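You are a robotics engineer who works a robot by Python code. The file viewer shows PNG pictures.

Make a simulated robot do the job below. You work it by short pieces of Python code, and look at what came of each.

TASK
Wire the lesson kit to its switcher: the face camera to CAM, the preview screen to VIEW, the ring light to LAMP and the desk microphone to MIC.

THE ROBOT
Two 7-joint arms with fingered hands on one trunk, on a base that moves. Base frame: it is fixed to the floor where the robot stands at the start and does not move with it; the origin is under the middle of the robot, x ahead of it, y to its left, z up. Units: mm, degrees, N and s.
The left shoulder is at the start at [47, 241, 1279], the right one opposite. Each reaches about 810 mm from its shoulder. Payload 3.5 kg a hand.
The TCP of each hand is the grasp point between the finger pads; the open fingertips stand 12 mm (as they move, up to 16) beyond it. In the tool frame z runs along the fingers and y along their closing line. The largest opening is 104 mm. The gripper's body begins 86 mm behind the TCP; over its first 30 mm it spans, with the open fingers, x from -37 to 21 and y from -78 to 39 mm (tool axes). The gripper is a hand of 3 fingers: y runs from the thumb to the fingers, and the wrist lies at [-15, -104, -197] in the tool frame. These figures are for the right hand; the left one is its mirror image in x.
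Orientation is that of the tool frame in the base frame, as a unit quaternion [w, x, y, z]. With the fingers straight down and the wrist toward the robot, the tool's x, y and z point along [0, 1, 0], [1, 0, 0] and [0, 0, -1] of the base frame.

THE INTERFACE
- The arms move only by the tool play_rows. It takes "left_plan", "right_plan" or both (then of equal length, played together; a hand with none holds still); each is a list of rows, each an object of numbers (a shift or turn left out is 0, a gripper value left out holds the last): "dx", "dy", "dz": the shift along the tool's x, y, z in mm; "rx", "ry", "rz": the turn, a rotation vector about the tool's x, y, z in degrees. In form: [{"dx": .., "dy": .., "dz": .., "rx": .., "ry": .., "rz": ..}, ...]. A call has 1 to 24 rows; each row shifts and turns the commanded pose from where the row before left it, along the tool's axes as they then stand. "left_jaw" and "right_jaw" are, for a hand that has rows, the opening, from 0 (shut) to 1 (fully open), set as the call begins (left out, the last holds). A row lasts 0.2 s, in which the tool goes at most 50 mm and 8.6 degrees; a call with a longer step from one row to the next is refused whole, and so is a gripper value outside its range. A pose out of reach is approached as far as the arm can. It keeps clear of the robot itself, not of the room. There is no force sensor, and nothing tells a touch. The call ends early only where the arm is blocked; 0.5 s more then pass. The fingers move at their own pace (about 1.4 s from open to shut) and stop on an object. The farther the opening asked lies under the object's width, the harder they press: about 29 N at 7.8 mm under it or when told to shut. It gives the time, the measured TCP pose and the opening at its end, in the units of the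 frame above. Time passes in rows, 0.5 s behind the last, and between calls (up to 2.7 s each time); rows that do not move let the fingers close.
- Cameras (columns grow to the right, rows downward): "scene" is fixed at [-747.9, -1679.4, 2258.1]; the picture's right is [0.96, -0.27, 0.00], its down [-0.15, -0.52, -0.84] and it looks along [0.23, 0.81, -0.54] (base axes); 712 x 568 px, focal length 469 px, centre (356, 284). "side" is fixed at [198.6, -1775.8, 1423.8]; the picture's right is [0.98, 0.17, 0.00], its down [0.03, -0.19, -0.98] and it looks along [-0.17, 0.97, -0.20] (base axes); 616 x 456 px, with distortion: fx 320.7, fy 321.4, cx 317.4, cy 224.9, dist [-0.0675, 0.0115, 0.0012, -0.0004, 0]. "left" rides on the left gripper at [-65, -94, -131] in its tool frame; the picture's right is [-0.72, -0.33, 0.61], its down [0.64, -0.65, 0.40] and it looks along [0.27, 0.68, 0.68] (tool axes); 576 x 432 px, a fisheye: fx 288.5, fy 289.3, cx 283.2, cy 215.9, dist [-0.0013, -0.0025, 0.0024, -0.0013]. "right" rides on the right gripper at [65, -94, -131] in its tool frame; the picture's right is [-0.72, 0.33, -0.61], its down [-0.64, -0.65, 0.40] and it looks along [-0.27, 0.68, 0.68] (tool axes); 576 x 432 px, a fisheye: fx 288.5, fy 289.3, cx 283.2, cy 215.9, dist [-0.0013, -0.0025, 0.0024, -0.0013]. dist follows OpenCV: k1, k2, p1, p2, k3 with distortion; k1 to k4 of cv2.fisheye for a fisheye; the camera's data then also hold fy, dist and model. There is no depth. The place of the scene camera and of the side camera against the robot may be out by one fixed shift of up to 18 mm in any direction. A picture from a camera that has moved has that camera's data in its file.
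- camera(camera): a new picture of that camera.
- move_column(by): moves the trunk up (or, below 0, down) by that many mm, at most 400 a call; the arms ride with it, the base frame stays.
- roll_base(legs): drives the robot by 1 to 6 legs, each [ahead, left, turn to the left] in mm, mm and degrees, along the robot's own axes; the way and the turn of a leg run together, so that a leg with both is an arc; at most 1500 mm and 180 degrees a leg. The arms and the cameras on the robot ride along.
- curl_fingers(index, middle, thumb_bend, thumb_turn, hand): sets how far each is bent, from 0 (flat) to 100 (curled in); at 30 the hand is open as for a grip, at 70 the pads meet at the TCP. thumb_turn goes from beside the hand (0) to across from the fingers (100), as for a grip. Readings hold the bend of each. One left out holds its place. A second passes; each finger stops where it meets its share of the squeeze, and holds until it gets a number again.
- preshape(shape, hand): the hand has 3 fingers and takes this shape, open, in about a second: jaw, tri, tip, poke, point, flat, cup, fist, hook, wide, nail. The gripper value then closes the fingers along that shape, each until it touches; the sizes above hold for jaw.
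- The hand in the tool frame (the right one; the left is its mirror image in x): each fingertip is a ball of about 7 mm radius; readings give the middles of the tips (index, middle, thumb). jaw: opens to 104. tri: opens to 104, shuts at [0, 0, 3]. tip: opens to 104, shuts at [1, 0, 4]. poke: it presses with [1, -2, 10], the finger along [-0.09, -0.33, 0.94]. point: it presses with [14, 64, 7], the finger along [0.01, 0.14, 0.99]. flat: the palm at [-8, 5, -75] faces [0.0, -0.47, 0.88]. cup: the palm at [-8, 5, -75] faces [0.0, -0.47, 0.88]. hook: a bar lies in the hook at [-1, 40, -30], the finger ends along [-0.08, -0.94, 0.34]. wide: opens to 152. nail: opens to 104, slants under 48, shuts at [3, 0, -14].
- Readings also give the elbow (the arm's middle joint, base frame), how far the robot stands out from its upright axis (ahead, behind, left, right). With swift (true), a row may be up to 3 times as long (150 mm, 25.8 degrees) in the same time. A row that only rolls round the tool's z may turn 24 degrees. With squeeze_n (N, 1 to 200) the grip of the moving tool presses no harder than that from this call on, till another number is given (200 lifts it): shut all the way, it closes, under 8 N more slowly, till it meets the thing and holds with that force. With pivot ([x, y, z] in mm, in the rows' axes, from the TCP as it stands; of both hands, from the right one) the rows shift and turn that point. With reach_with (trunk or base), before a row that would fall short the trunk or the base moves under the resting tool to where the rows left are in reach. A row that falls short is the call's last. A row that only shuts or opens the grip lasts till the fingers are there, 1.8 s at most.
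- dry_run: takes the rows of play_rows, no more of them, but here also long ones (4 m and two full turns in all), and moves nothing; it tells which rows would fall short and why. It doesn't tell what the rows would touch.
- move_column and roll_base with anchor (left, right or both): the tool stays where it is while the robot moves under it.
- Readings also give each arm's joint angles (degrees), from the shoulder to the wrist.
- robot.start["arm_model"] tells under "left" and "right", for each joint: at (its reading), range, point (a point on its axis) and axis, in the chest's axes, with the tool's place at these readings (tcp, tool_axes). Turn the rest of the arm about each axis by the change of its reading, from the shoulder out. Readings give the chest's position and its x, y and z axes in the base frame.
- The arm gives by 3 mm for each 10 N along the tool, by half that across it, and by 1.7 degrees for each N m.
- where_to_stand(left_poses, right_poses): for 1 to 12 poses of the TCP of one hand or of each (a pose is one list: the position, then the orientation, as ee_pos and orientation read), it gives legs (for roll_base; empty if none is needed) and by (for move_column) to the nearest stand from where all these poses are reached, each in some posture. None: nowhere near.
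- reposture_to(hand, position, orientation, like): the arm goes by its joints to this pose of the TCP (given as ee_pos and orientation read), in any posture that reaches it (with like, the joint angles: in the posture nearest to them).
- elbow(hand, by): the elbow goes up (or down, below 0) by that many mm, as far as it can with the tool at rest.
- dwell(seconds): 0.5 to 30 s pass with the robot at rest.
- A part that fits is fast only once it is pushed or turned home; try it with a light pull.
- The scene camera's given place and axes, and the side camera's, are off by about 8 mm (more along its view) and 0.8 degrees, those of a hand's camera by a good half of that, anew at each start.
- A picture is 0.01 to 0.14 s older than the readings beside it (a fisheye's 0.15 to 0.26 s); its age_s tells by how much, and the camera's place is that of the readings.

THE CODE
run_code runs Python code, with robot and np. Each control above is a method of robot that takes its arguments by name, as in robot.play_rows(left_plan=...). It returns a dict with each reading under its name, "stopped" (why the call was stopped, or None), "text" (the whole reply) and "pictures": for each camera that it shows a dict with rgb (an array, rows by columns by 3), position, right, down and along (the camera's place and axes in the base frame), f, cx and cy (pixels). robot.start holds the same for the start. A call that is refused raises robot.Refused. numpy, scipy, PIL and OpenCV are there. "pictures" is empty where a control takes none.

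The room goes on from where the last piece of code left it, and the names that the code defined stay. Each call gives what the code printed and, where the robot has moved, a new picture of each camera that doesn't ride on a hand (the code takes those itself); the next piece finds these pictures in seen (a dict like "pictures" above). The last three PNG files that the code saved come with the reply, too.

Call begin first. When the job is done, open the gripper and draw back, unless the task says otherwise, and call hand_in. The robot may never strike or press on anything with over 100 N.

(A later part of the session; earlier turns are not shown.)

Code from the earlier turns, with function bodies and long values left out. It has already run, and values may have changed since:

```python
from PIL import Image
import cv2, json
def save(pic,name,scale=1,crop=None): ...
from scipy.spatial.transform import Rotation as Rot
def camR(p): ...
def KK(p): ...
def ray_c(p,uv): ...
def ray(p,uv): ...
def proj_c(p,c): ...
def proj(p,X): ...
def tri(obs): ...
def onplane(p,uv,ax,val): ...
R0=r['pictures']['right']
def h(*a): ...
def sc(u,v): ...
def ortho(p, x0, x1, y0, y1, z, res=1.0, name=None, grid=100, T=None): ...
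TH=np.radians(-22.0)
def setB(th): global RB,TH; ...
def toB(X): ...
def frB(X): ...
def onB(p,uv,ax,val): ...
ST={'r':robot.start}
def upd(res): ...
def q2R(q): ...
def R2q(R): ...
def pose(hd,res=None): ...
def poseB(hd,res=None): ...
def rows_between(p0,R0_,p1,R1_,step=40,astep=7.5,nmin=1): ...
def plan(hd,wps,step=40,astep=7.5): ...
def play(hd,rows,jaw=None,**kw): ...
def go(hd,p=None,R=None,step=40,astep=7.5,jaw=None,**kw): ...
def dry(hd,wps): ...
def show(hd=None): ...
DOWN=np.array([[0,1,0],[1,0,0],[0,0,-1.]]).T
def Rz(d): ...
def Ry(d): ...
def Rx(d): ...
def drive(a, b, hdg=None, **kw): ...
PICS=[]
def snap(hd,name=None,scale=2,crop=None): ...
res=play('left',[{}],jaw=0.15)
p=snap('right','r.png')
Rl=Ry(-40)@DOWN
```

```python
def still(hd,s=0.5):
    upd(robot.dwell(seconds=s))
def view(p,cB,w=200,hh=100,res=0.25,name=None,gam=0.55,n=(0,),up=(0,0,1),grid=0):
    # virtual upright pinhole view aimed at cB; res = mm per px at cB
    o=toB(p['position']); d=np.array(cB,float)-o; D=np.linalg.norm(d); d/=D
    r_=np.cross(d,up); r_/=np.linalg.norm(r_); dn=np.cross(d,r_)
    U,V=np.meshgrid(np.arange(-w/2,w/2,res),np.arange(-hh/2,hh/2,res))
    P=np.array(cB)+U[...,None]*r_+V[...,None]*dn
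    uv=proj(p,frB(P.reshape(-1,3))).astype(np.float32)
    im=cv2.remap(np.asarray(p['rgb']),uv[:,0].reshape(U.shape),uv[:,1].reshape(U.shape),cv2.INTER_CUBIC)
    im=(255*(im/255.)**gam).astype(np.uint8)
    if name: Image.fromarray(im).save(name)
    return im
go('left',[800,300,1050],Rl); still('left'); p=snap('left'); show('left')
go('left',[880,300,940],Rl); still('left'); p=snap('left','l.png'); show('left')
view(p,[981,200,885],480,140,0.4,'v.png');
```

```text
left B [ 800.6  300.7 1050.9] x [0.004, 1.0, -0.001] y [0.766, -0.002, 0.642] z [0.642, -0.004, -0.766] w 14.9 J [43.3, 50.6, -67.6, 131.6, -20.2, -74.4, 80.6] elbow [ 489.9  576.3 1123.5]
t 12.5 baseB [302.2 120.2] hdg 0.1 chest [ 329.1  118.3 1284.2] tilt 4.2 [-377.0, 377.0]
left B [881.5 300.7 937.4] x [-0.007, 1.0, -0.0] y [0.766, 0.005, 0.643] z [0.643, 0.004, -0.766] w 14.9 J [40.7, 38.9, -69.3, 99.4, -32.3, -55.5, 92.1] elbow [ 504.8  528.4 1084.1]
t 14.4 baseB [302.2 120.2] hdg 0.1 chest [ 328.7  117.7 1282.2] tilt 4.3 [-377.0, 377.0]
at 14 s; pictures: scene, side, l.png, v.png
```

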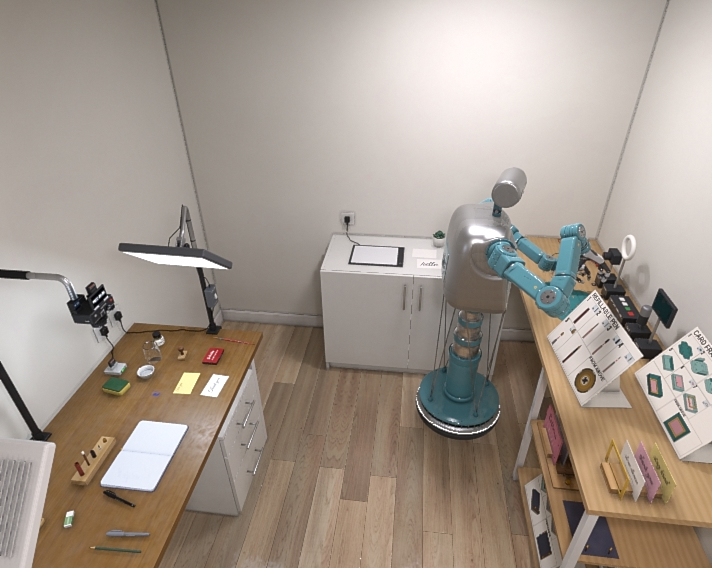

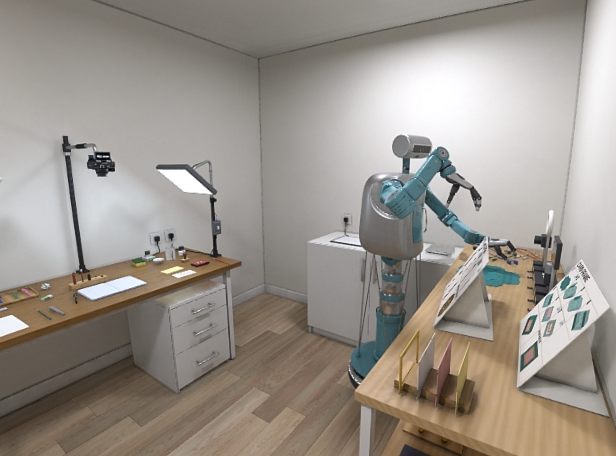

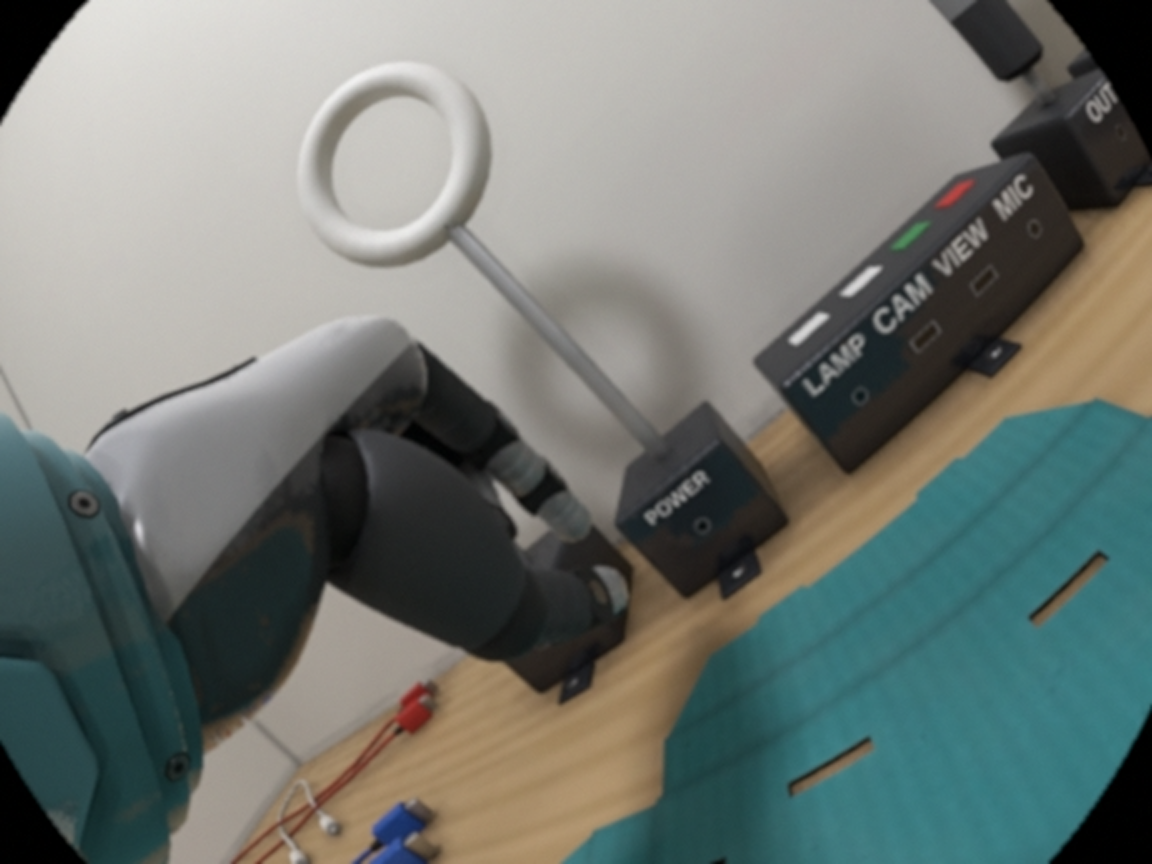

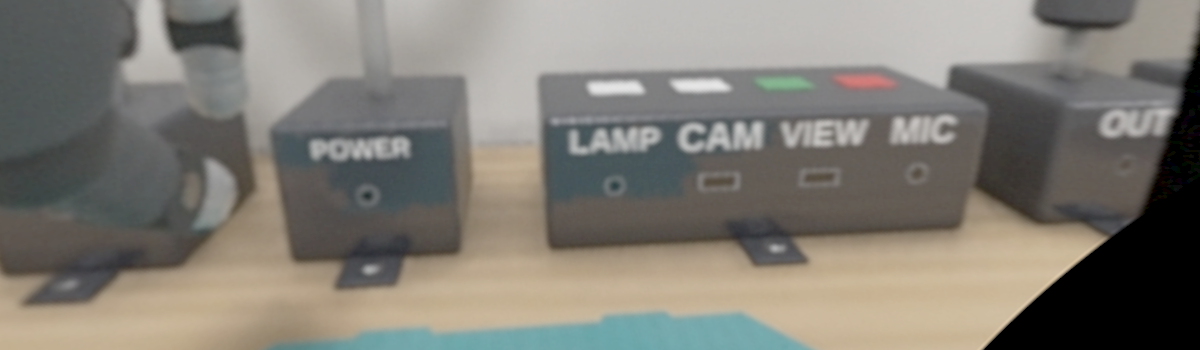

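```python
P0,P1=PICS[0],PICS[1]
print('mic top',toB(tri([(P0,h(892,108)),(P1,h(436,234))])[0]))
print('screen bl',toB(tri([(P0,h(907,55)),(P1,h(481,240))])[0]), 'tl',toB(tri([(R0,h(797,251)),(P1,h(547,168))])[0]))
for uv in [(547,168),(667,289),(596,347),(481,240)]: print(onB(P1,h(*uv),0,1015))
print('board2', toB(tri([(P0,h(990,90)),(P1,h(557,411))])[0]), onB(P0,h(990,90),2,857),onB(P0,h(1110,148),2,857))
print('wall', onB(P0,h(345,632),2,855), onB(P0,h(385,860),2,855), onB(P0,h(900,160),2,855))
```

```text
mic top [1018.5  -35.3 1018. ]
screen bl [1018.1  -73.3 1050.5] tl [1033.6  -73.  1144.5]
[1015.   -75.2 1153.8]
[1015.  -219.2 1151.6]
[1015.  -222.  1053.9]
[1015.   -73.7 1053.4]
board2 [1115.4 -284.9  852.2] [1103.  -273.9  857. ] [ 924.5 -273.2  857. ]
wall [1147.8  916.2  855. ] [781.7 922.  855. ] [1119.9  -99.7  855. ]
at 14 s; pictures: none, as the robot has not moved
```

```python
OBS={'table':([570,-1200,780],[1135,920,857]),'wall':([1126,-2000,0],[1300,2000,2500]),'lwall':([-1000,912,0],[1300,1100,2500]),
'cambox':([981,365,857],[1065,435,913]),'lampbox':([981,255,857],[1065,327,913]),'sw':([981,33,857],[1075,222,913]),'micbox':([981,-72,857],[1065,-2,913]),'scrbox':([981,-182,857],[1065,-110,913]),
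'ring':([1008,228,1078],[1042,357,1208]),'rstalk':([1018,285,900],[1034,299,1090]),'camhead':([972,362,998],[1055,442,1062]),'cstalk':([1018,394,900],[1034,408,1010]),
'mic':([996,-58,900],[1045,-13,1037]),'screen':([1004,-226,1044],[1042,-70,1160]),'sstalk':([1018,-155,900],[1036,-139,1050]),
'board2':([918,-700,857],[1126,-268,1135]),'cab':([-450,460,0],[560,912,825]),'plant':([150,650,820],[480,912,960])}
for i,(a0,z1) in enumerate([(615,910),(645,960),(675,1010),(705,1065),(735,1122)]):
    OBS['board%d_'%(i+10)]=([a0,-495,857],[812 if z1<1000 else 800,-48 if z1<1000 else -54,z1])
def hull(hd,wide=False):
    s=1 if hd=='right' else -1
    pts=[([65*s,-94,-131],24),([50*s,-100,-150],28),([-15*s,-104,-197],52),([-10*s,-65,-150],48),([-5*s,-25,-105],36),([-3*s,5,-85],28),([0,-35,-70],24),([0,28,-55],16),([-12*s,20,-55],16),([0,-38,-40],16)]
    if wide: pts+=[([0,60,0],14),([0,-58,0],11),([0,55,-40],18),([0,-55,-35],14)]
    else: pts+=[([0,25,-22],11),([0,-27,-20],12)]
    return pts
def boxd(P,lo,hi):
    d=np.maximum(np.array(lo)-P,P-np.array(hi)); return np.linalg.norm(np.maximum(d,0))+min(d.max(),0)
def clear(hd,p,R,elbow=None,wide=False,top=4):
    S=[(np.array(p)+R@np.array(c,float),r_,i) for i,(c,r_) in enumerate(hull(hd,wide))]
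    if elbow is not None:
        w=S[2][0]
        for t in np.linspace(0.15,1,7): S.append((w+(np.array(elbow)-w)*t,55,'fore'))
    out={}
    for n,(lo,hi) in OBS.items():
        out[n]=min(((round(float(boxd(c,lo,hi)-r_)),i) for c,r_,i in S),key=lambda x:x[0])
    return sorted(out.items(),key=lambda x:x[1][0])[:top]
def camB(hd,p,R):
    s=1 if hd=='right' else -1
    return np.array(p)+R@np.array([65*s,-94,-131.])
def face(p,a0=981,b0=-200,b1=450,z0=850,z1=920,res=0.25,name=None,gam=0.55):
    Bv,Z=np.meshgrid(np.arange(b1,b0,-res),np.arange(z1,z0,-res))
    P=np.stack([np.full(Bv.size,a0),Bv.ravel(),Z.ravel()],1)
    uv=proj(p,frB(P)).astype(np.float32)
    im=cv2.remap(np.asarray(p['rgb']),uv[:,0].reshape(Bv.shape),uv[:,1].reshape(Bv.shape),cv2.INTER_CUBIC)
    im=(255*(im/255.)**gam).astype(np.uint8)
    if name: Image.fromarray(im).save(name)
    return im
Rl2=Rz(35)@Ry(-42)@DOWN
for pp,RR in [([900,200,930],Rl2),([900,330,930],Rl2),([900,470,935],Rl2),([930,130,925],Rl)]:
    print(pp,camB('left',pp,RR),clear('left',pp,RR),dry('left',[(pp,RR)])[:200])
```

```text
[900, 200, 930] [808.3  56.4 964.5] [('table', (58, 11)), ('board11_', (80, 1)), ('sw', (82, 10)), ('board12_', (85, 1))] every row is in reach
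left fingertips at the last pose, as now bent (base frame): [[920.0, -149.0, 938.0], [872.0, -151.0, 963.0], [899.0, -154.0, 919.0]]
[900, 330, 930] [808.3 186.4 964.5] [('table', (58, 11)), ('camhead', (72, 10)), ('lampbox', (82, 10)), ('cambox', (87, 10))] every row is in reach
left fingertips at the last pose, as now bent (base frame): [[970.0, -29.0, 938.0], [921.0, -30.0, 964.0], [948.0, -34.0, 919.0]]
[900, 470, 935] [808.3 326.4 969.5] [('table', (63, 11)), ('camhead', (70, 10)), ('cambox', (91, 10)), ('cstalk', (121, 10))] every row is in reach
left fingertips at the last pose, as now bent (base frame): [[1022.0, 101.0, 943.0], [974.0, 99.0, 969.0], [1001.0, 96.0, 924.0]]
[930, 130, 925] [773.8  65.  964.9] [('sw', (53, 10)), ('table', (54, 11)), ('board11_', (89, 0)), ('board12_', (95, 0))] every row is in reach
left fingertips at the last pose, as now bent (base frame): [[921.0, -233.0, 932.0], [882.0, -207.0, 959.0], [900.0, -224.0, 914.0]]
at 14 s; pictures: scene, side
```

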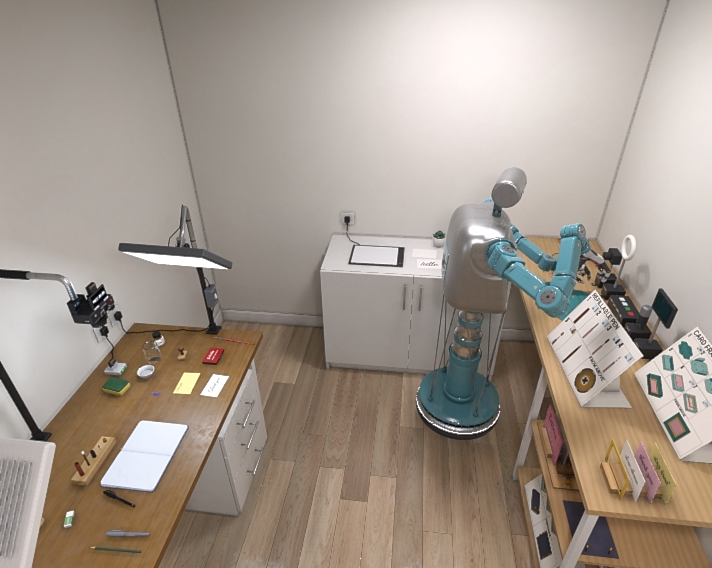

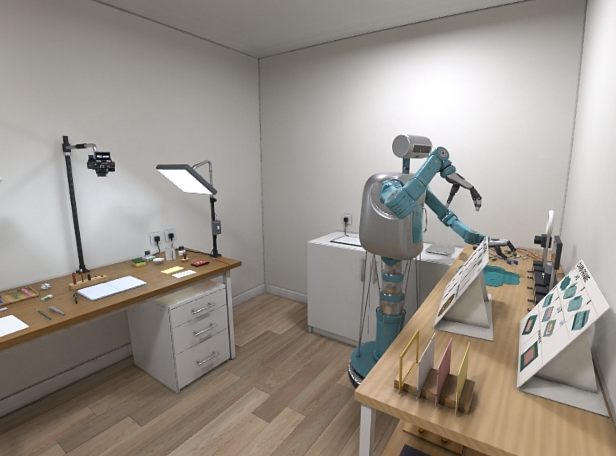

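```python
def look(hd,p,R,name=None,**kw):
    res=go(hd,p,R,**kw); still(hd); P=snap(hd,name); pp,RR=poseB(hd)
    print(P['id'],'pos',pp,'elbow',toB(ST['r'][hd+'_elbow']),clear(hd,pp,RR,toB(ST['r'][hd+'_elbow']),top=2), 'camoff',P['tR'].T@(P['position']-P['tp']))
    return P
Rl2=Rz(25)@Ry(-42)@DOWN
A=[]
A.append(look('left',[920,480,935],Rl2))
A.append(look('left',[935,380,920],Rl2))
A.append(look('left',[935,270,915],Rl2))
A.append(look('left',[935,190,915],Rl2,'l.png'))
Image.fromarray(np.vstack([face(a,b0=-100,b1=450,res=0.4) for a in A])).save('v.png')
```

```text
4 pos [920.4 476.  937.1] elbow [ 500.2  547.9 1094.7] [('camhead', (55, 10)), ('table', (65, 11))] camoff [ -63.8  -93.8 -131.4]
5 pos [935.5 382.8 917.9] elbow [ 531.3  479.6 1072.1] [('camhead', (39, 7)), ('table', (46, 11))] camoff [ -64.9  -95.2 -131.1]
6 pos [934.1 268.6 917.2] elbow [ 548.6  395.7 1059.4] [('table', (45, 11)), ('lampbox', (46, 10))] camoff [ -63.3  -93.2 -131.1]
7 pos [933.8 193.  916.6] elbow [ 567.5  321.7 1072.9] [('table', (45, 11)), ('sw', (46, 10))] camoff [ -64.5  -94.1 -131.5]
at 21 s; pictures: scene, side, l.png, v.png
```

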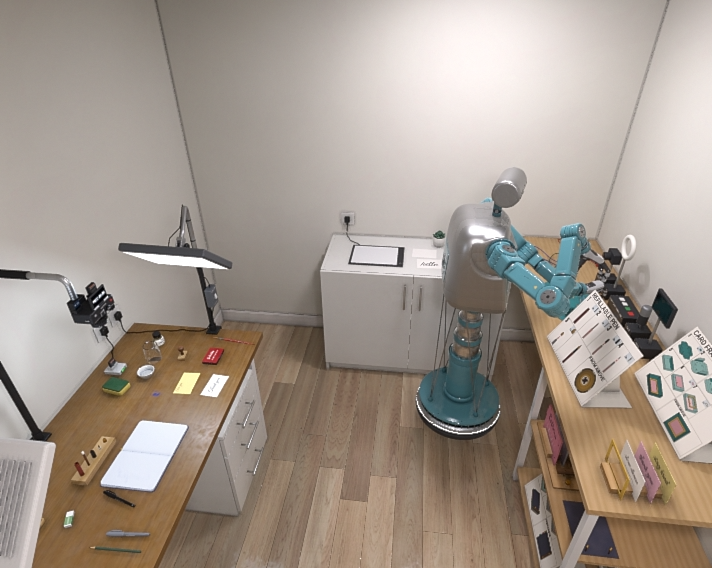

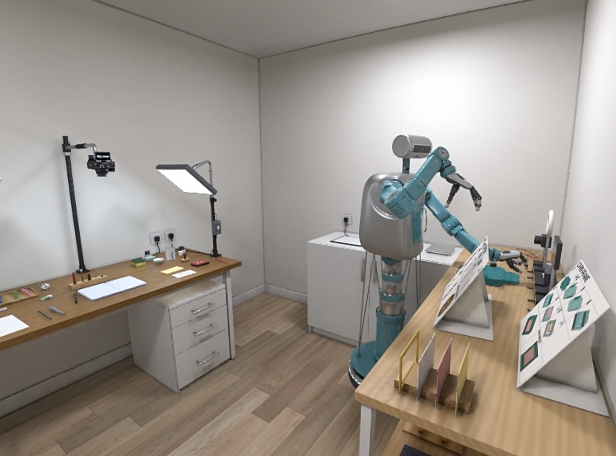

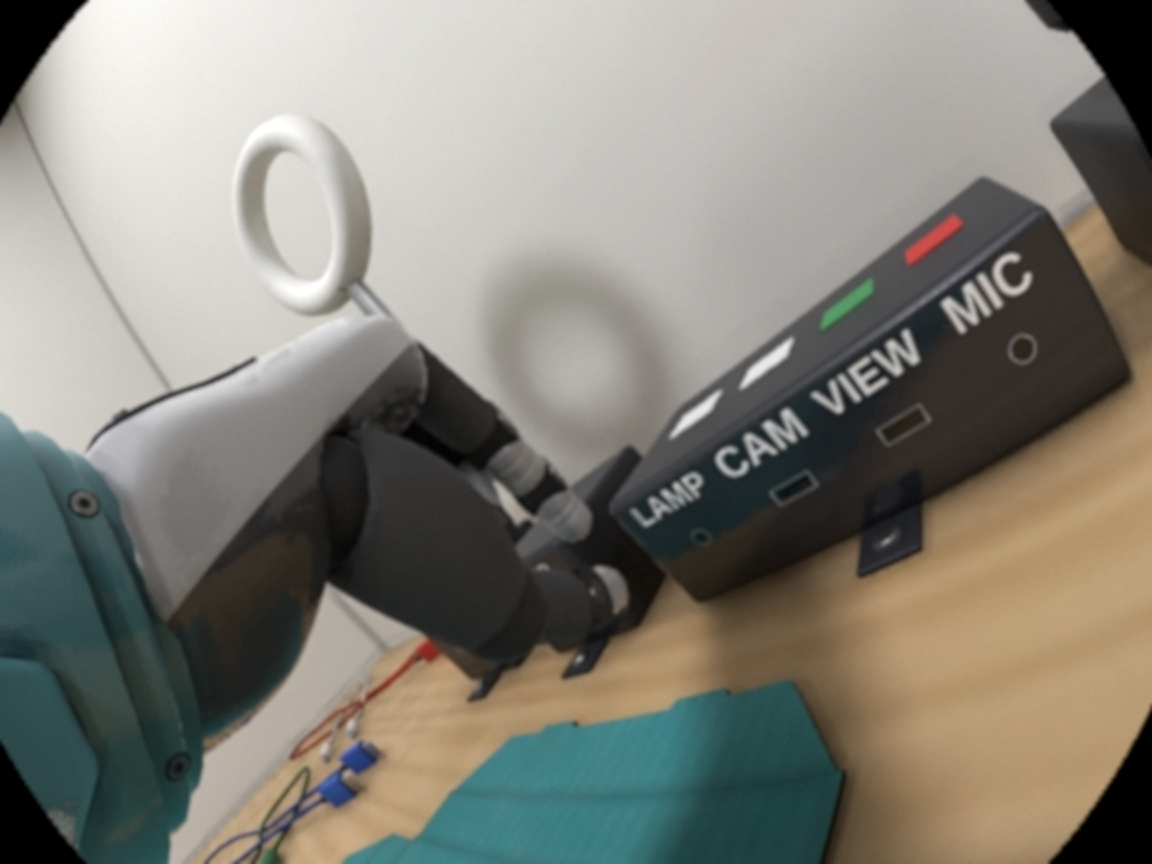

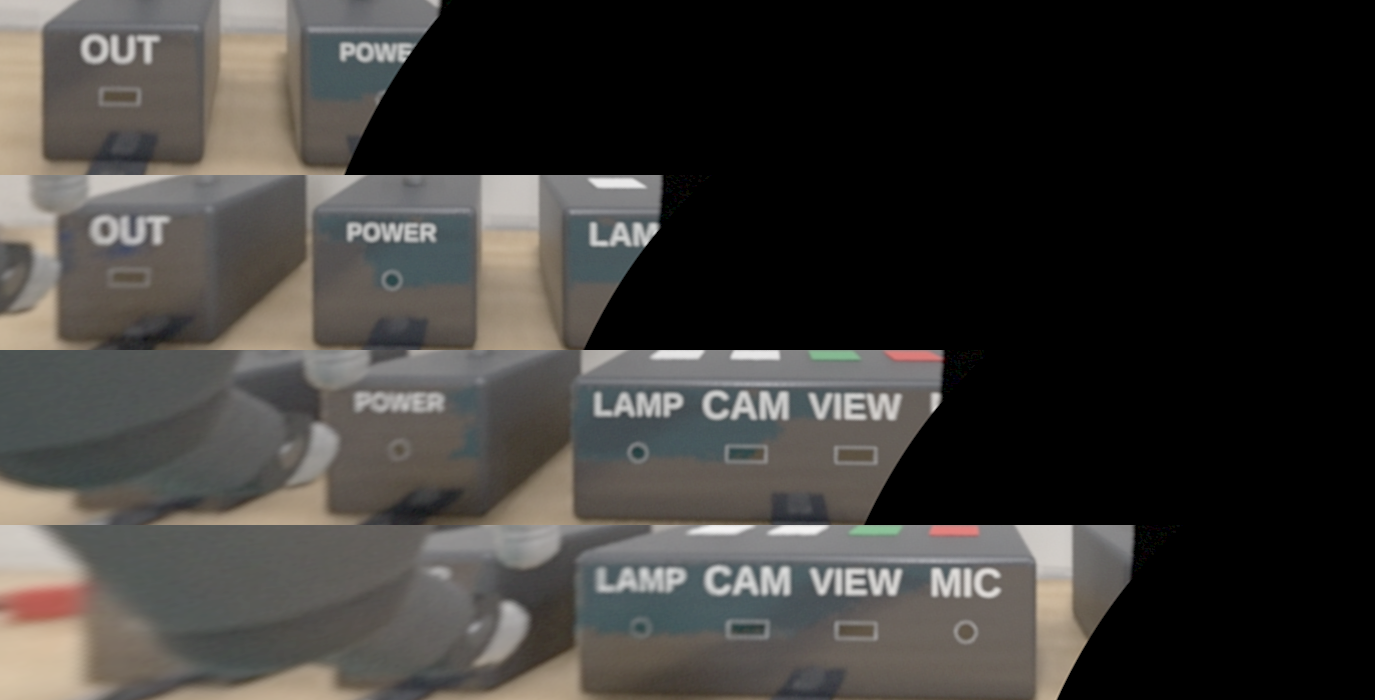

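```python
def top(p,a0,a1,b0,b1,z=860,res=0.25,name=None,gam=0.8,grid=50):
    im=ortho(p,a0,a1,b0,b1,z,res,None,grid,T=frB)
    im=(255*(im/255.)**gam).astype(np.uint8)
    if name: Image.fromarray(im).save(name)
    return im
go('left',[880,260,960],Rl2)
Pa=look('left',[860,640,960],Ry(-10)@DOWN,'l.png')
top(Pa,620,1130,400,920,860,0.5,'v.png')
```

```text
8 pos [860.3 640.3 960.7] elbow [ 456.3  633.6 1219. ] [('table', (107, 11)), ('plant', (186, 'fore'))] camoff [ -63.5  -94.1 -130.7]
at 25 s; pictures: scene, side, l.png, v.png
```

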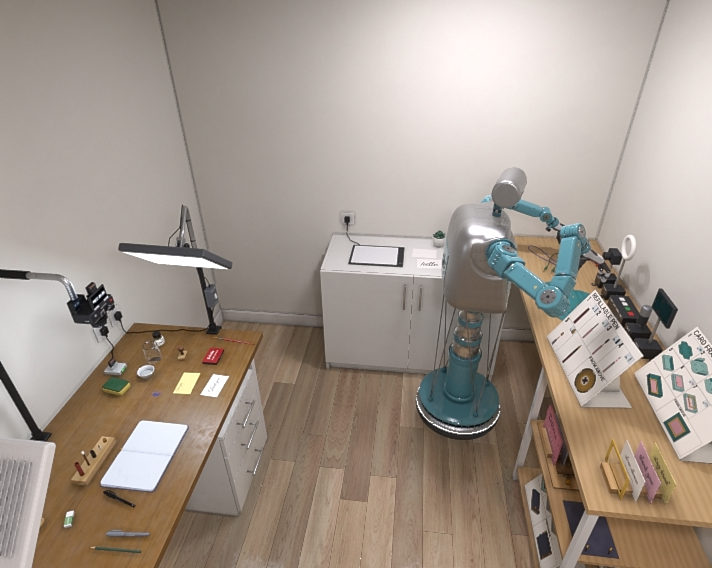

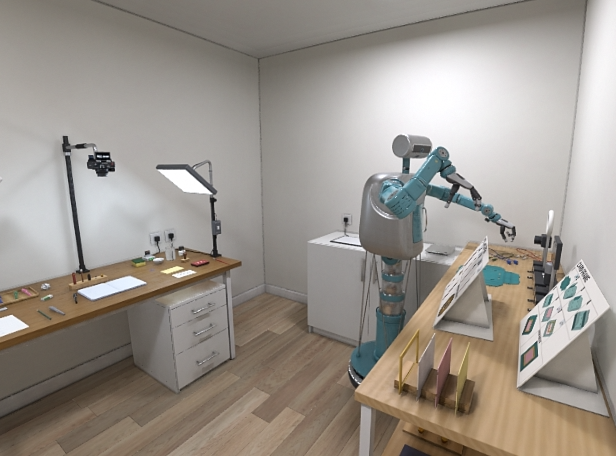

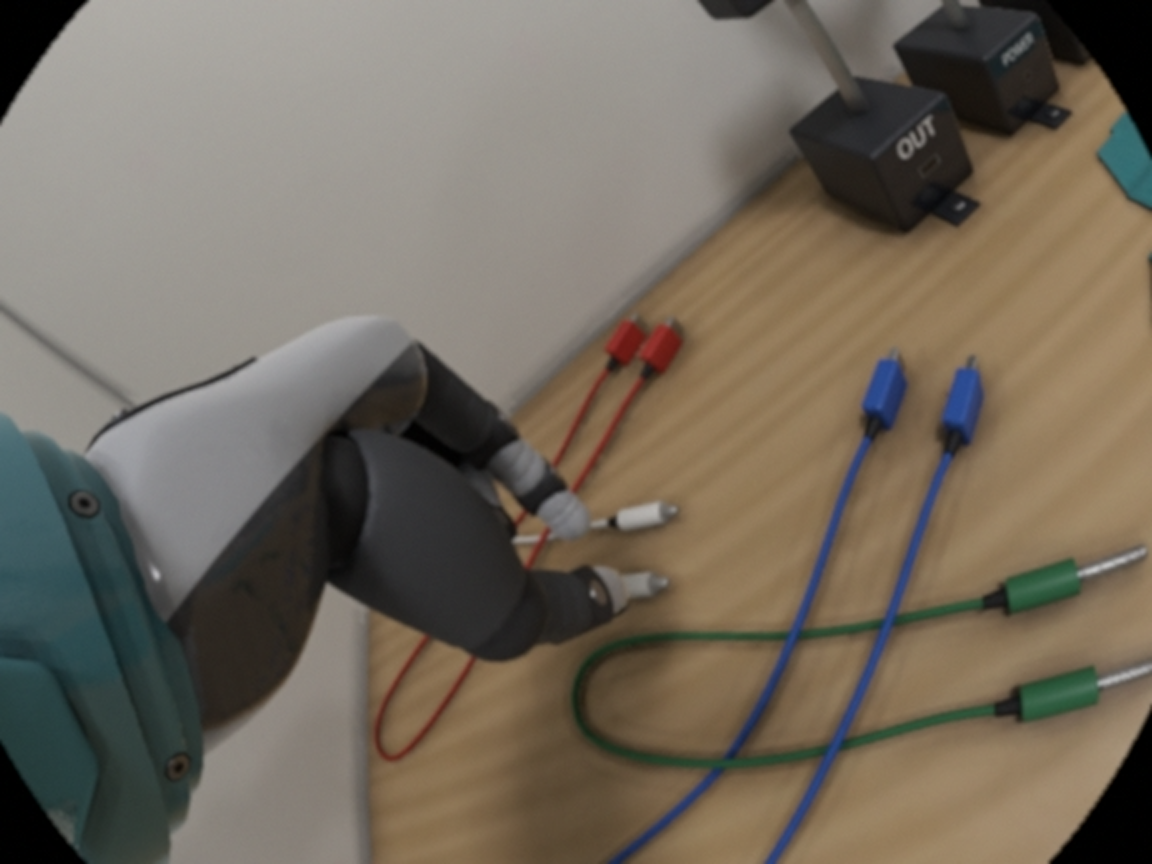

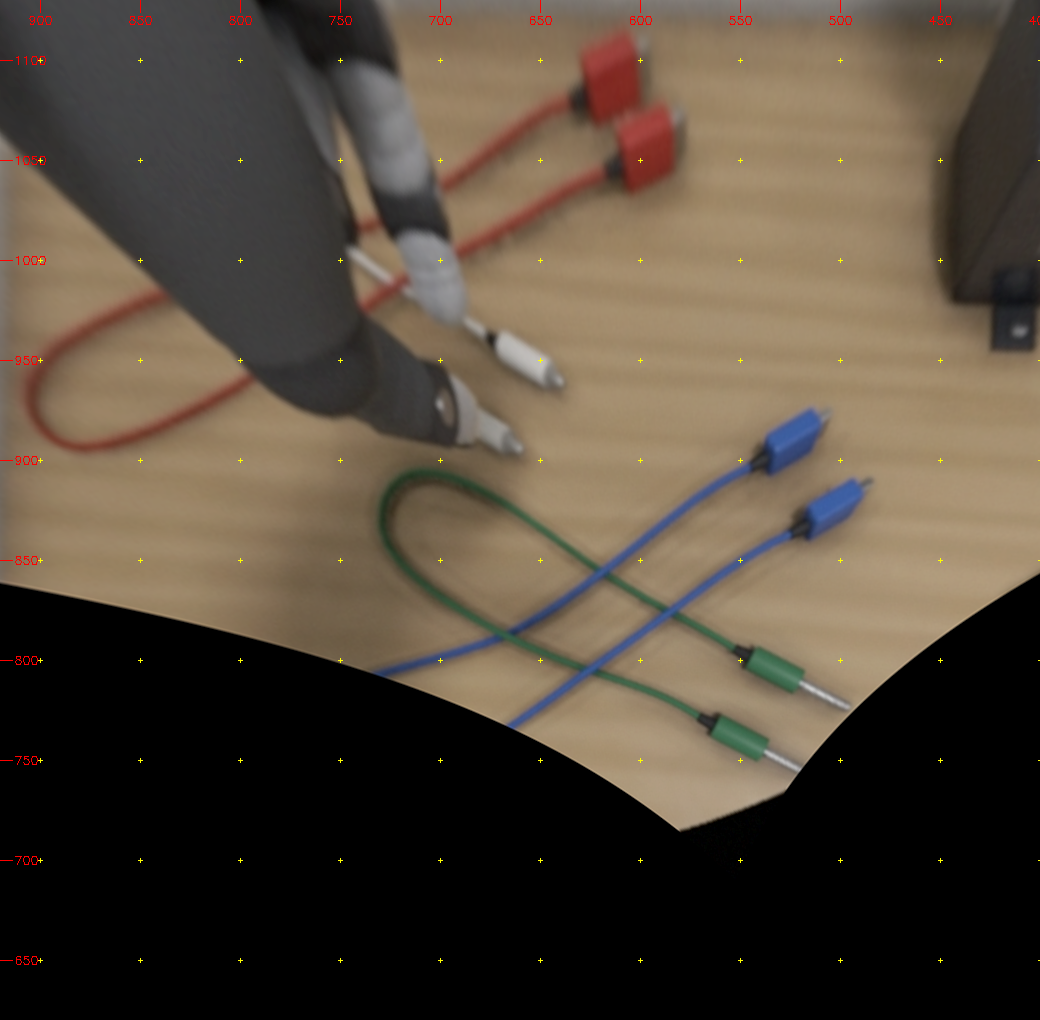

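```python
Pb=look('left',[900,720,935],Rz(0)@Ry(-25)@DOWN)
Pc=look('left',[960,600,925],Rz(15)@Ry(-35)@DOWN)
Pd=look('left',[900,560,925],Rz(45)@Ry(-35)@DOWN,'l.png')
Image.fromarray(np.vstack([np.hstack([view(P,c,90,60,0.18,gam=0.8) for c in ([893,512,866],[1075,605,866])]) for P in (Pb,Pc,Pd)])).save('v.png')
save(Pb,'r.png',2)
```

```text
9 pos [897.8 718.5 934.4] elbow [ 494.   592.6 1156.3] [('table', (72, 11)), ('lwall', (126, 2))] camoff [ -63.8  -94.9 -131.7]
10 pos [962.4 601.2 925.4] elbow [ 529.9  578.2 1176.1] [('table', (57, 11)), ('camhead', (128, 0))] camoff [ -65.5  -94.3 -131.3]
11 pos [898.  560.8 925.1] elbow [ 510.8  551.  1109.5] [('table', (57, 11)), ('camhead', (112, 5))] camoff [ -65.3  -93.5 -132.4]
at 30 s; pictures: scene, side, l.png, v.png, r.png
```

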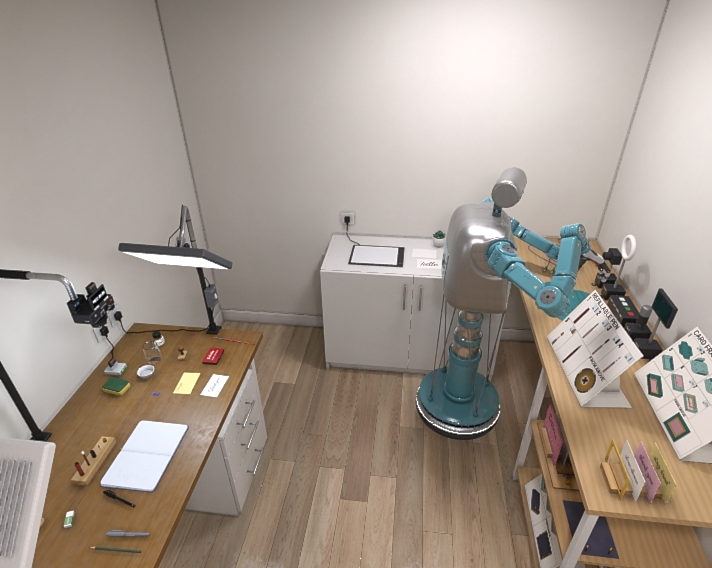

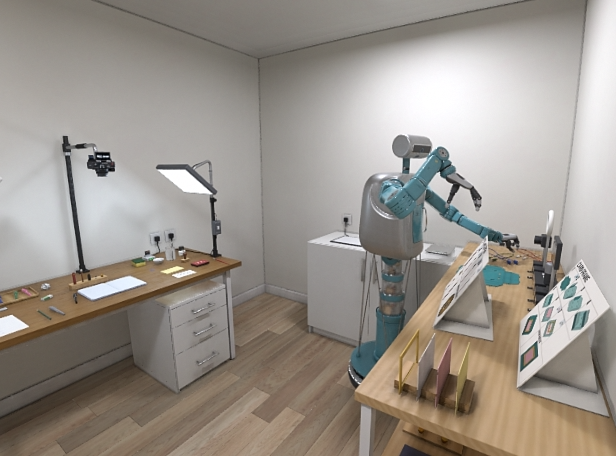

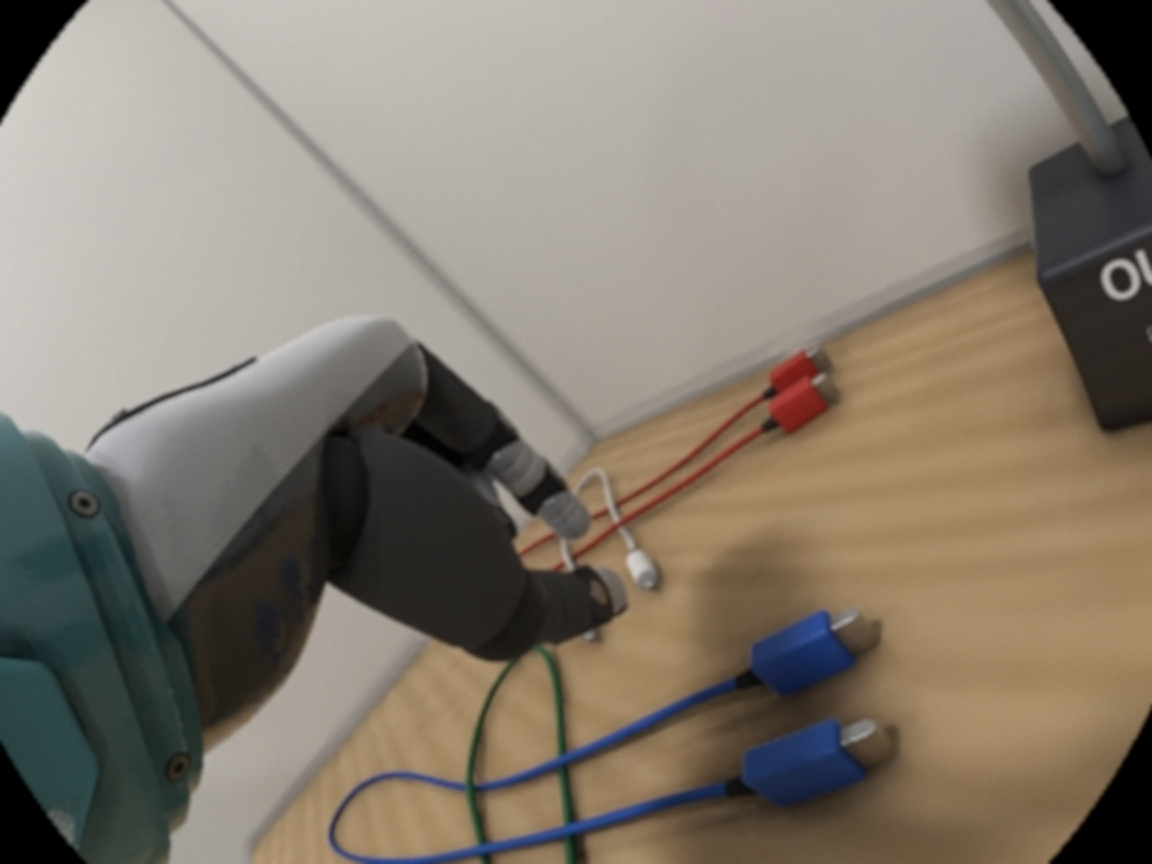

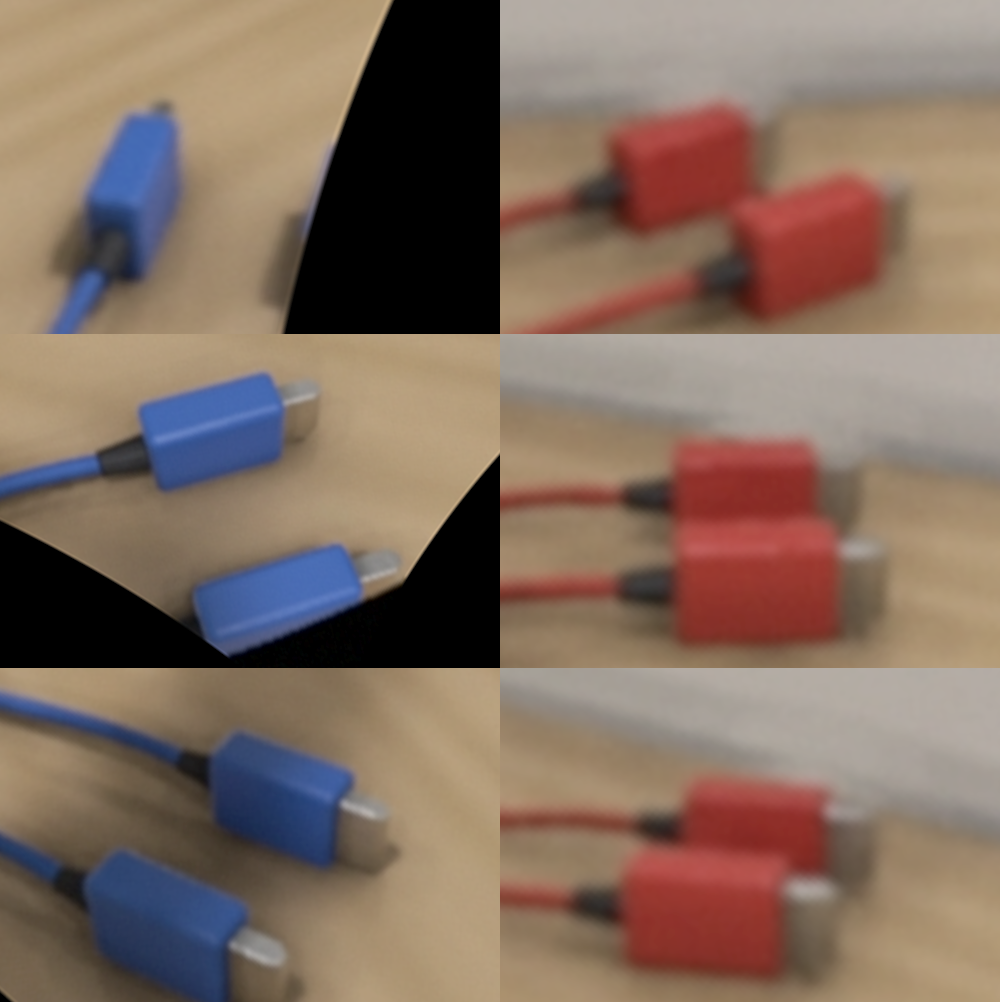

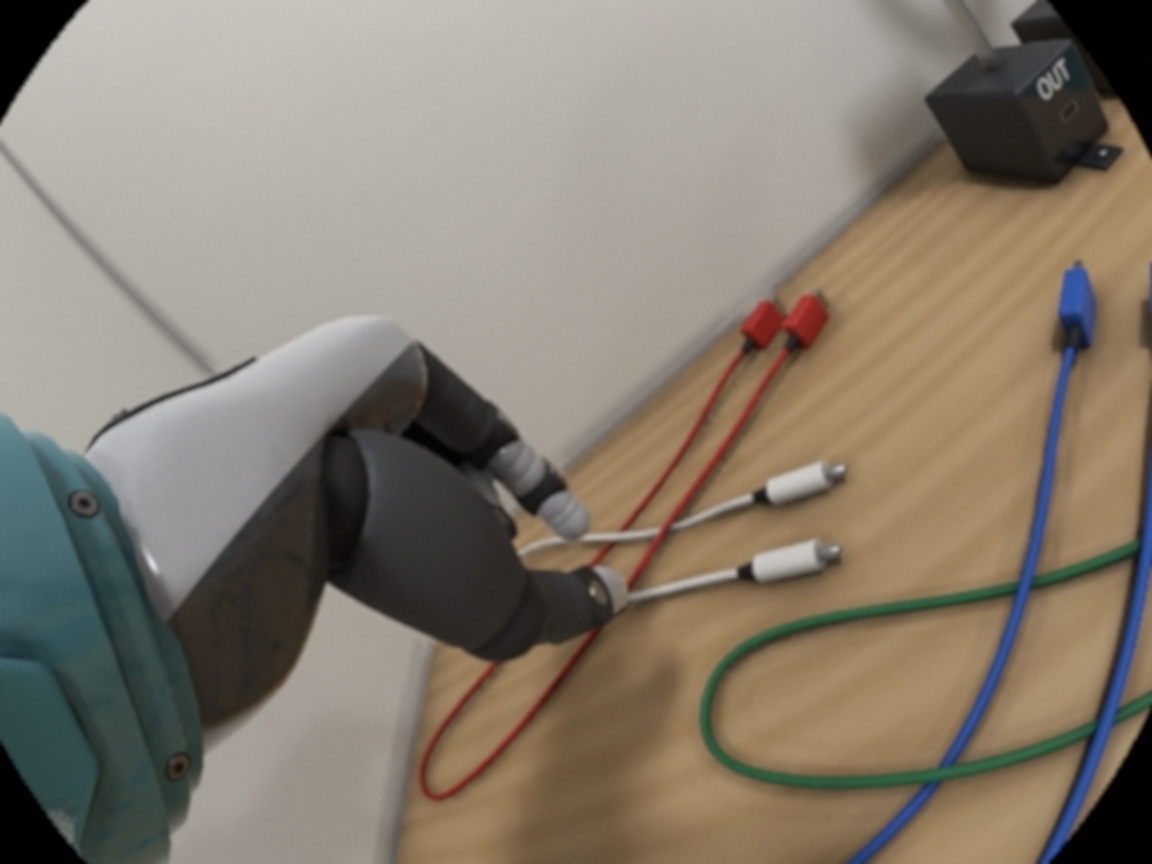

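```python
ims=[face(PICS[4],981,380,425,868,895,0.08),face(PICS[5],981,270,315,865,892,0.08)]
ims2=[face(PICS[7],981,85,130,865,892,0.08),face(PICS[7],981,42,87,865,892,0.08)]
ims3=[face(PICS[6],981,172,217,865,892,0.08),face(PICS[6],981,129,174,865,892,0.08)]
im=np.vstack([np.hstack(ims),np.hstack(ims2),np.hstack(ims3)]).astype(float)
im=np.clip((im-60)*2.2,0,255).astype(np.uint8)
Image.fromarray(im).save('v.png')
top(PICS[0],600,1130,-100,500,853,0.55,'r.png',gam=1)
```

```text
at 30 s; pictures: v.png, r.png
```

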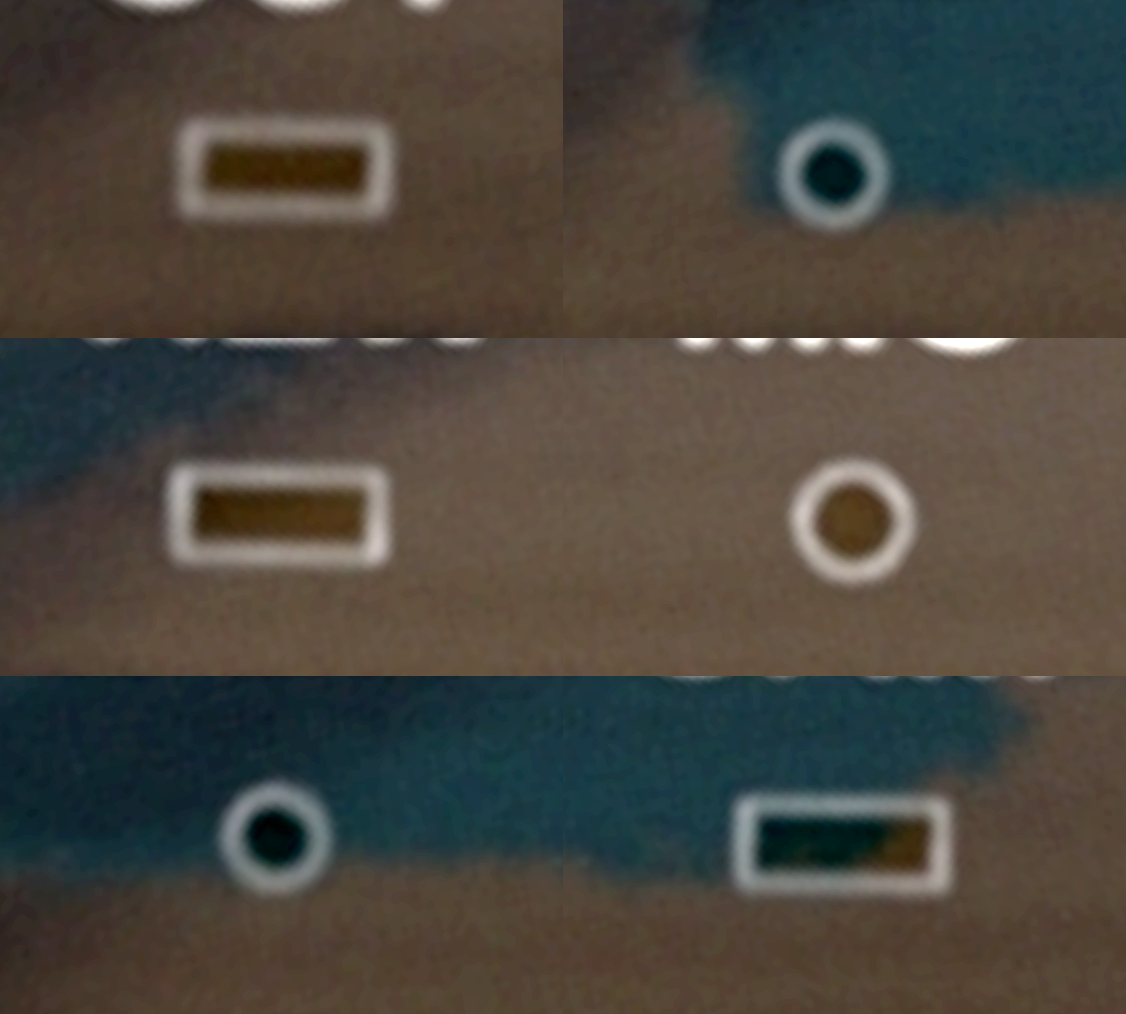

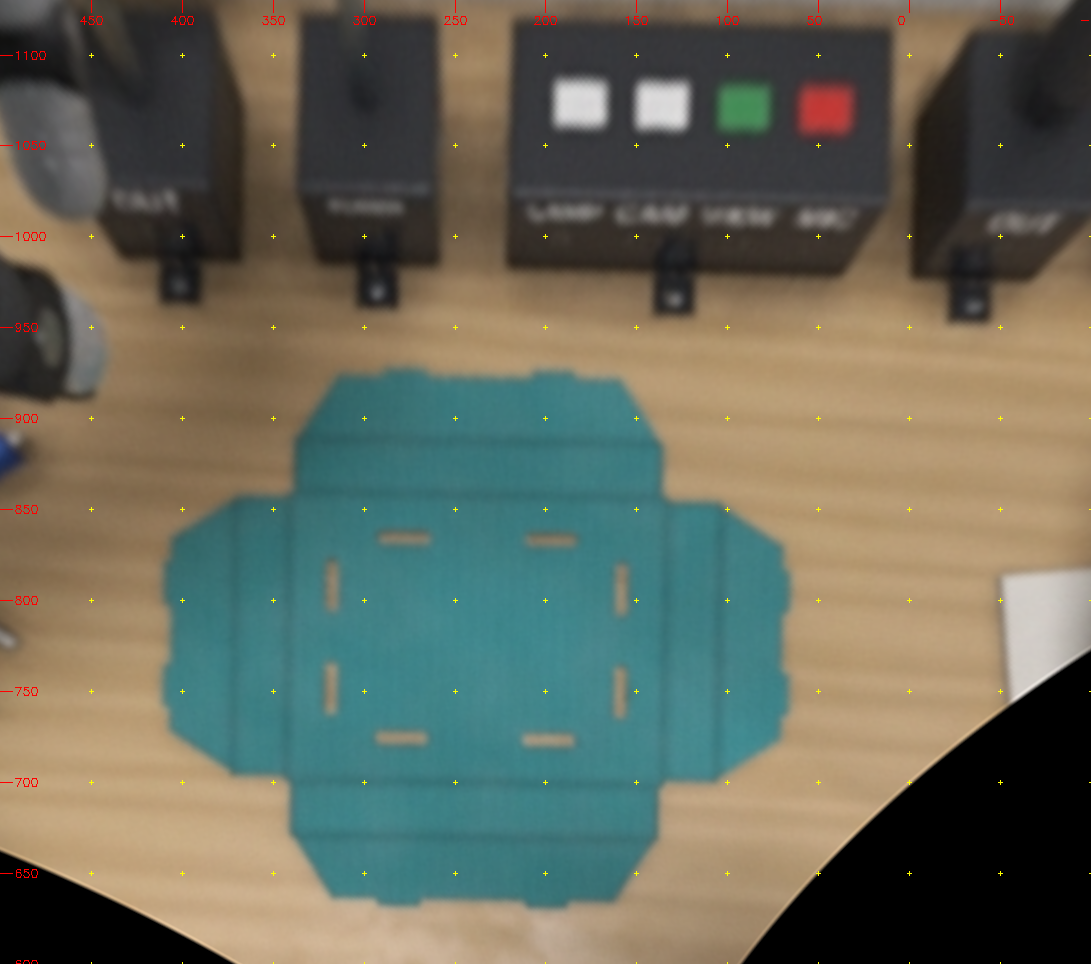

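```python
def RI(tilt=30,yaw=0,roll=0): return Rz(yaw)@Rx(roll)@Ry(-tilt)@Rz(-90)@DOWN
go('left',[860,450,980],Rl)
for pp in ([900,400,920],[900,150,920],[920,-36,920],[930,-146,920],[955,-146,880],[955,-36,880],[955,402,880]):
    print(pp,clear('left',pp,RI()),dry('left',[([880,300,950],RI()),(pp,RI())])[:300])
```

```text
[900, 400, 920] [('table', (68, 11)), ('camhead', (76, 8)), ('cambox', (82, 11)), ('lampbox', (96, 10))] every row is in reach
left fingertips at the last pose, as now bent (base frame): [[982.0, 22.0, 917.0], [972.0, 45.0, 966.0], [993.0, 49.0, 918.0]]
[900, 150, 920] [('table', (68, 11)), ('sw', (82, 11)), ('lampbox', (110, 11)), ('ring', (128, 3))] every row is in reach
left fingertips at the last pose, as now bent (base frame): [[889.0, -210.0, 917.0], [880.0, -187.0, 965.0], [900.0, -183.0, 918.0]]
[920, -36, 920] [('board12_', (48, 4)), ('board13_', (48, 4)), ('board14_', (48, 4)), ('board11_', (49, 5))] left hand would fall short: row 7 (row 7: joint 2 at its end (1 is at the shoulder); short by 20.0 mm and 0.0 degrees; the last pose is in reach with the trunk moved by -150.0 mm; with reach_with the robot looks for a place from which the rows are in reach)
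left fingertips at the last pose, as now b
[930, -146, 920] [('board12_', (-16, 0)), ('board13_', (-16, 0)), ('board14_', (-16, 0)), ('board11_', (17, 0))] left hand would fall short: row 7 (row 7: joint 2 at its end (1 is at the shoulder); short by 123.0 mm and 0.0 degrees; no clear posture reaches the last pose from here; it does with the base 100.0 mm ahead and 0.0 to the left and the trunk moved by -150.0; with reach_with the robot looks for a plac
[955, -146, 880] [('board11_', (-3, 0)), ('board12_', (9, 0)), ('board13_', (9, 0)), ('board14_', (9, 0))] left hand would fall short: row 7, 8 (row 7: the arm is stretched; short by 52.0 mm and 0.0 degrees; no clear posture reaches the last pose from here; it does with the base 71.0 mm ahead and -71.0 to the left and the trunk moved by -150.0; with reach_with the robot looks for a place from which the r
[955, -36, 880] [('micbox', (24, 11)), ('table', (28, 11)), ('sw', (39, 9)), ('mic', (39, 11))] left hand would fall short: row 7 (row 7: the arm is stretched; short by 81.0 mm and 0.0 degrees; the last pose is in reach with the trunk moved by -250.0 mm; with reach_with the robot looks for a place from which the rows are in reach)
left fingertips at the last pose, as now bent (base frame): [[8
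[955, 402, 880] [('cambox', (24, 11)), ('table', (28, 11)), ('camhead', (34, 4)), ('lampbox', (51, 10))] left hand would fall short: row 5 (row 5: the arm is stretched; short by 5.0 mm and 0.0 degrees; the last pose is in reach with the trunk moved by -100.0 mm; with reach_with the robot looks for a place from which the rows are in reach)
left fingertips at the last pose, as now bent (base frame): [[10
at 32 s; pictures: scene, side
```

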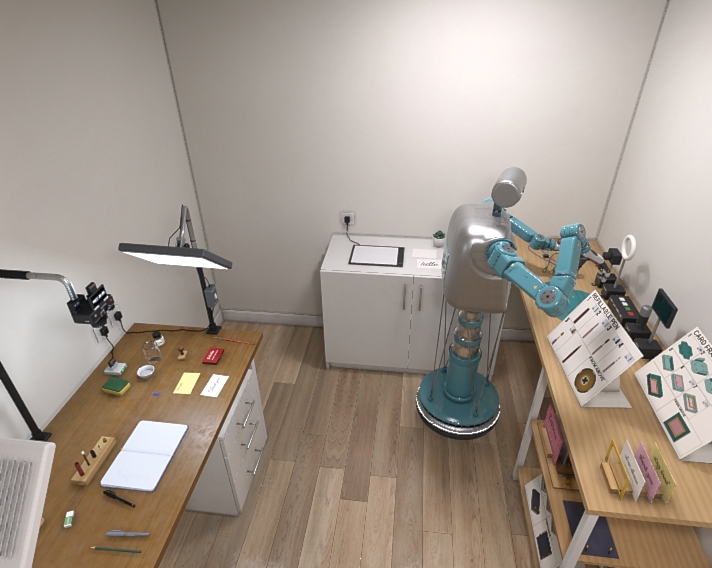

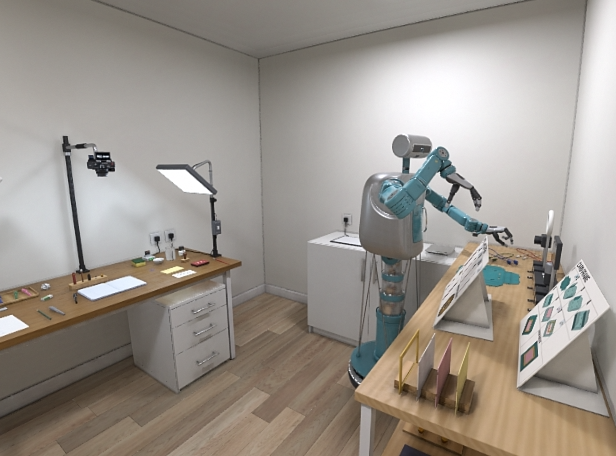

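```python
res=upd(robot.preshape(shape='tip',hand='right'))
go('right',[640,-20,1240],Rz(20)@Ry(-15)@DOWN,jaw=0.15)
go('left',[850,450,1130],Rl)
show()
res=upd(robot.move_column(by=-120)); show(); print(res['stands out'])
```

```text
left B [ 851.1  451.1 1100.4] x [0.003, 1.0, -0.004] y [0.758, 0.0, 0.653] z [0.653, -0.004, -0.758] w 14.9 J [121.3, 68.5, -144.3, 122.0, 163.6, 49.7, -61.5] elbow [ 472.4  635.  1322.9]
right B [ 658.  -105.2 1242. ] x [-0.161, 0.987, 0.013] y [0.98, 0.159, 0.118] z [0.114, 0.032, -0.993] w 14.1 J [83.9, 62.1, -37.6, 144.0, 80.9, -102.6, 63.7] elbow [ 507.1 -379.2 1278.6]
t 35.9 baseB [302.2 120.2] hdg 0.1 chest [ 327.8  116.7 1285.8] tilt 4.1 [-377.0, 377.0]
left B [852.3 450.8 981. ] x [0.001, 1.0, -0.002] y [0.757, 0.001, 0.654] z [0.654, -0.003, -0.757] w 14.9 J [127.8, 76.1, -144.1, 128.8, 163.8, 50.4, -68.0] elbow [ 469.2  651.5 1182.4]
right B [ 684.3 -103.2 1097.6] x [-0.161, 0.987, 0.02] y [0.986, 0.16, 0.039] z [0.035, 0.026, -0.999] w 14.1 J [83.2, 59.3, -33.9, 143.8, 81.4, -106.6, 63.8] elbow [ 549.4 -373.2 1134.9]
t 38.0 baseB [302.2 120.2] hdg 0.1 chest [ 359.9  119.4 1163.8] tilt 9.4 [-257.0, 497.0]
[574.0, 240.0, 601.0, 562.0]
at 38 s; pictures: scene, side
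```

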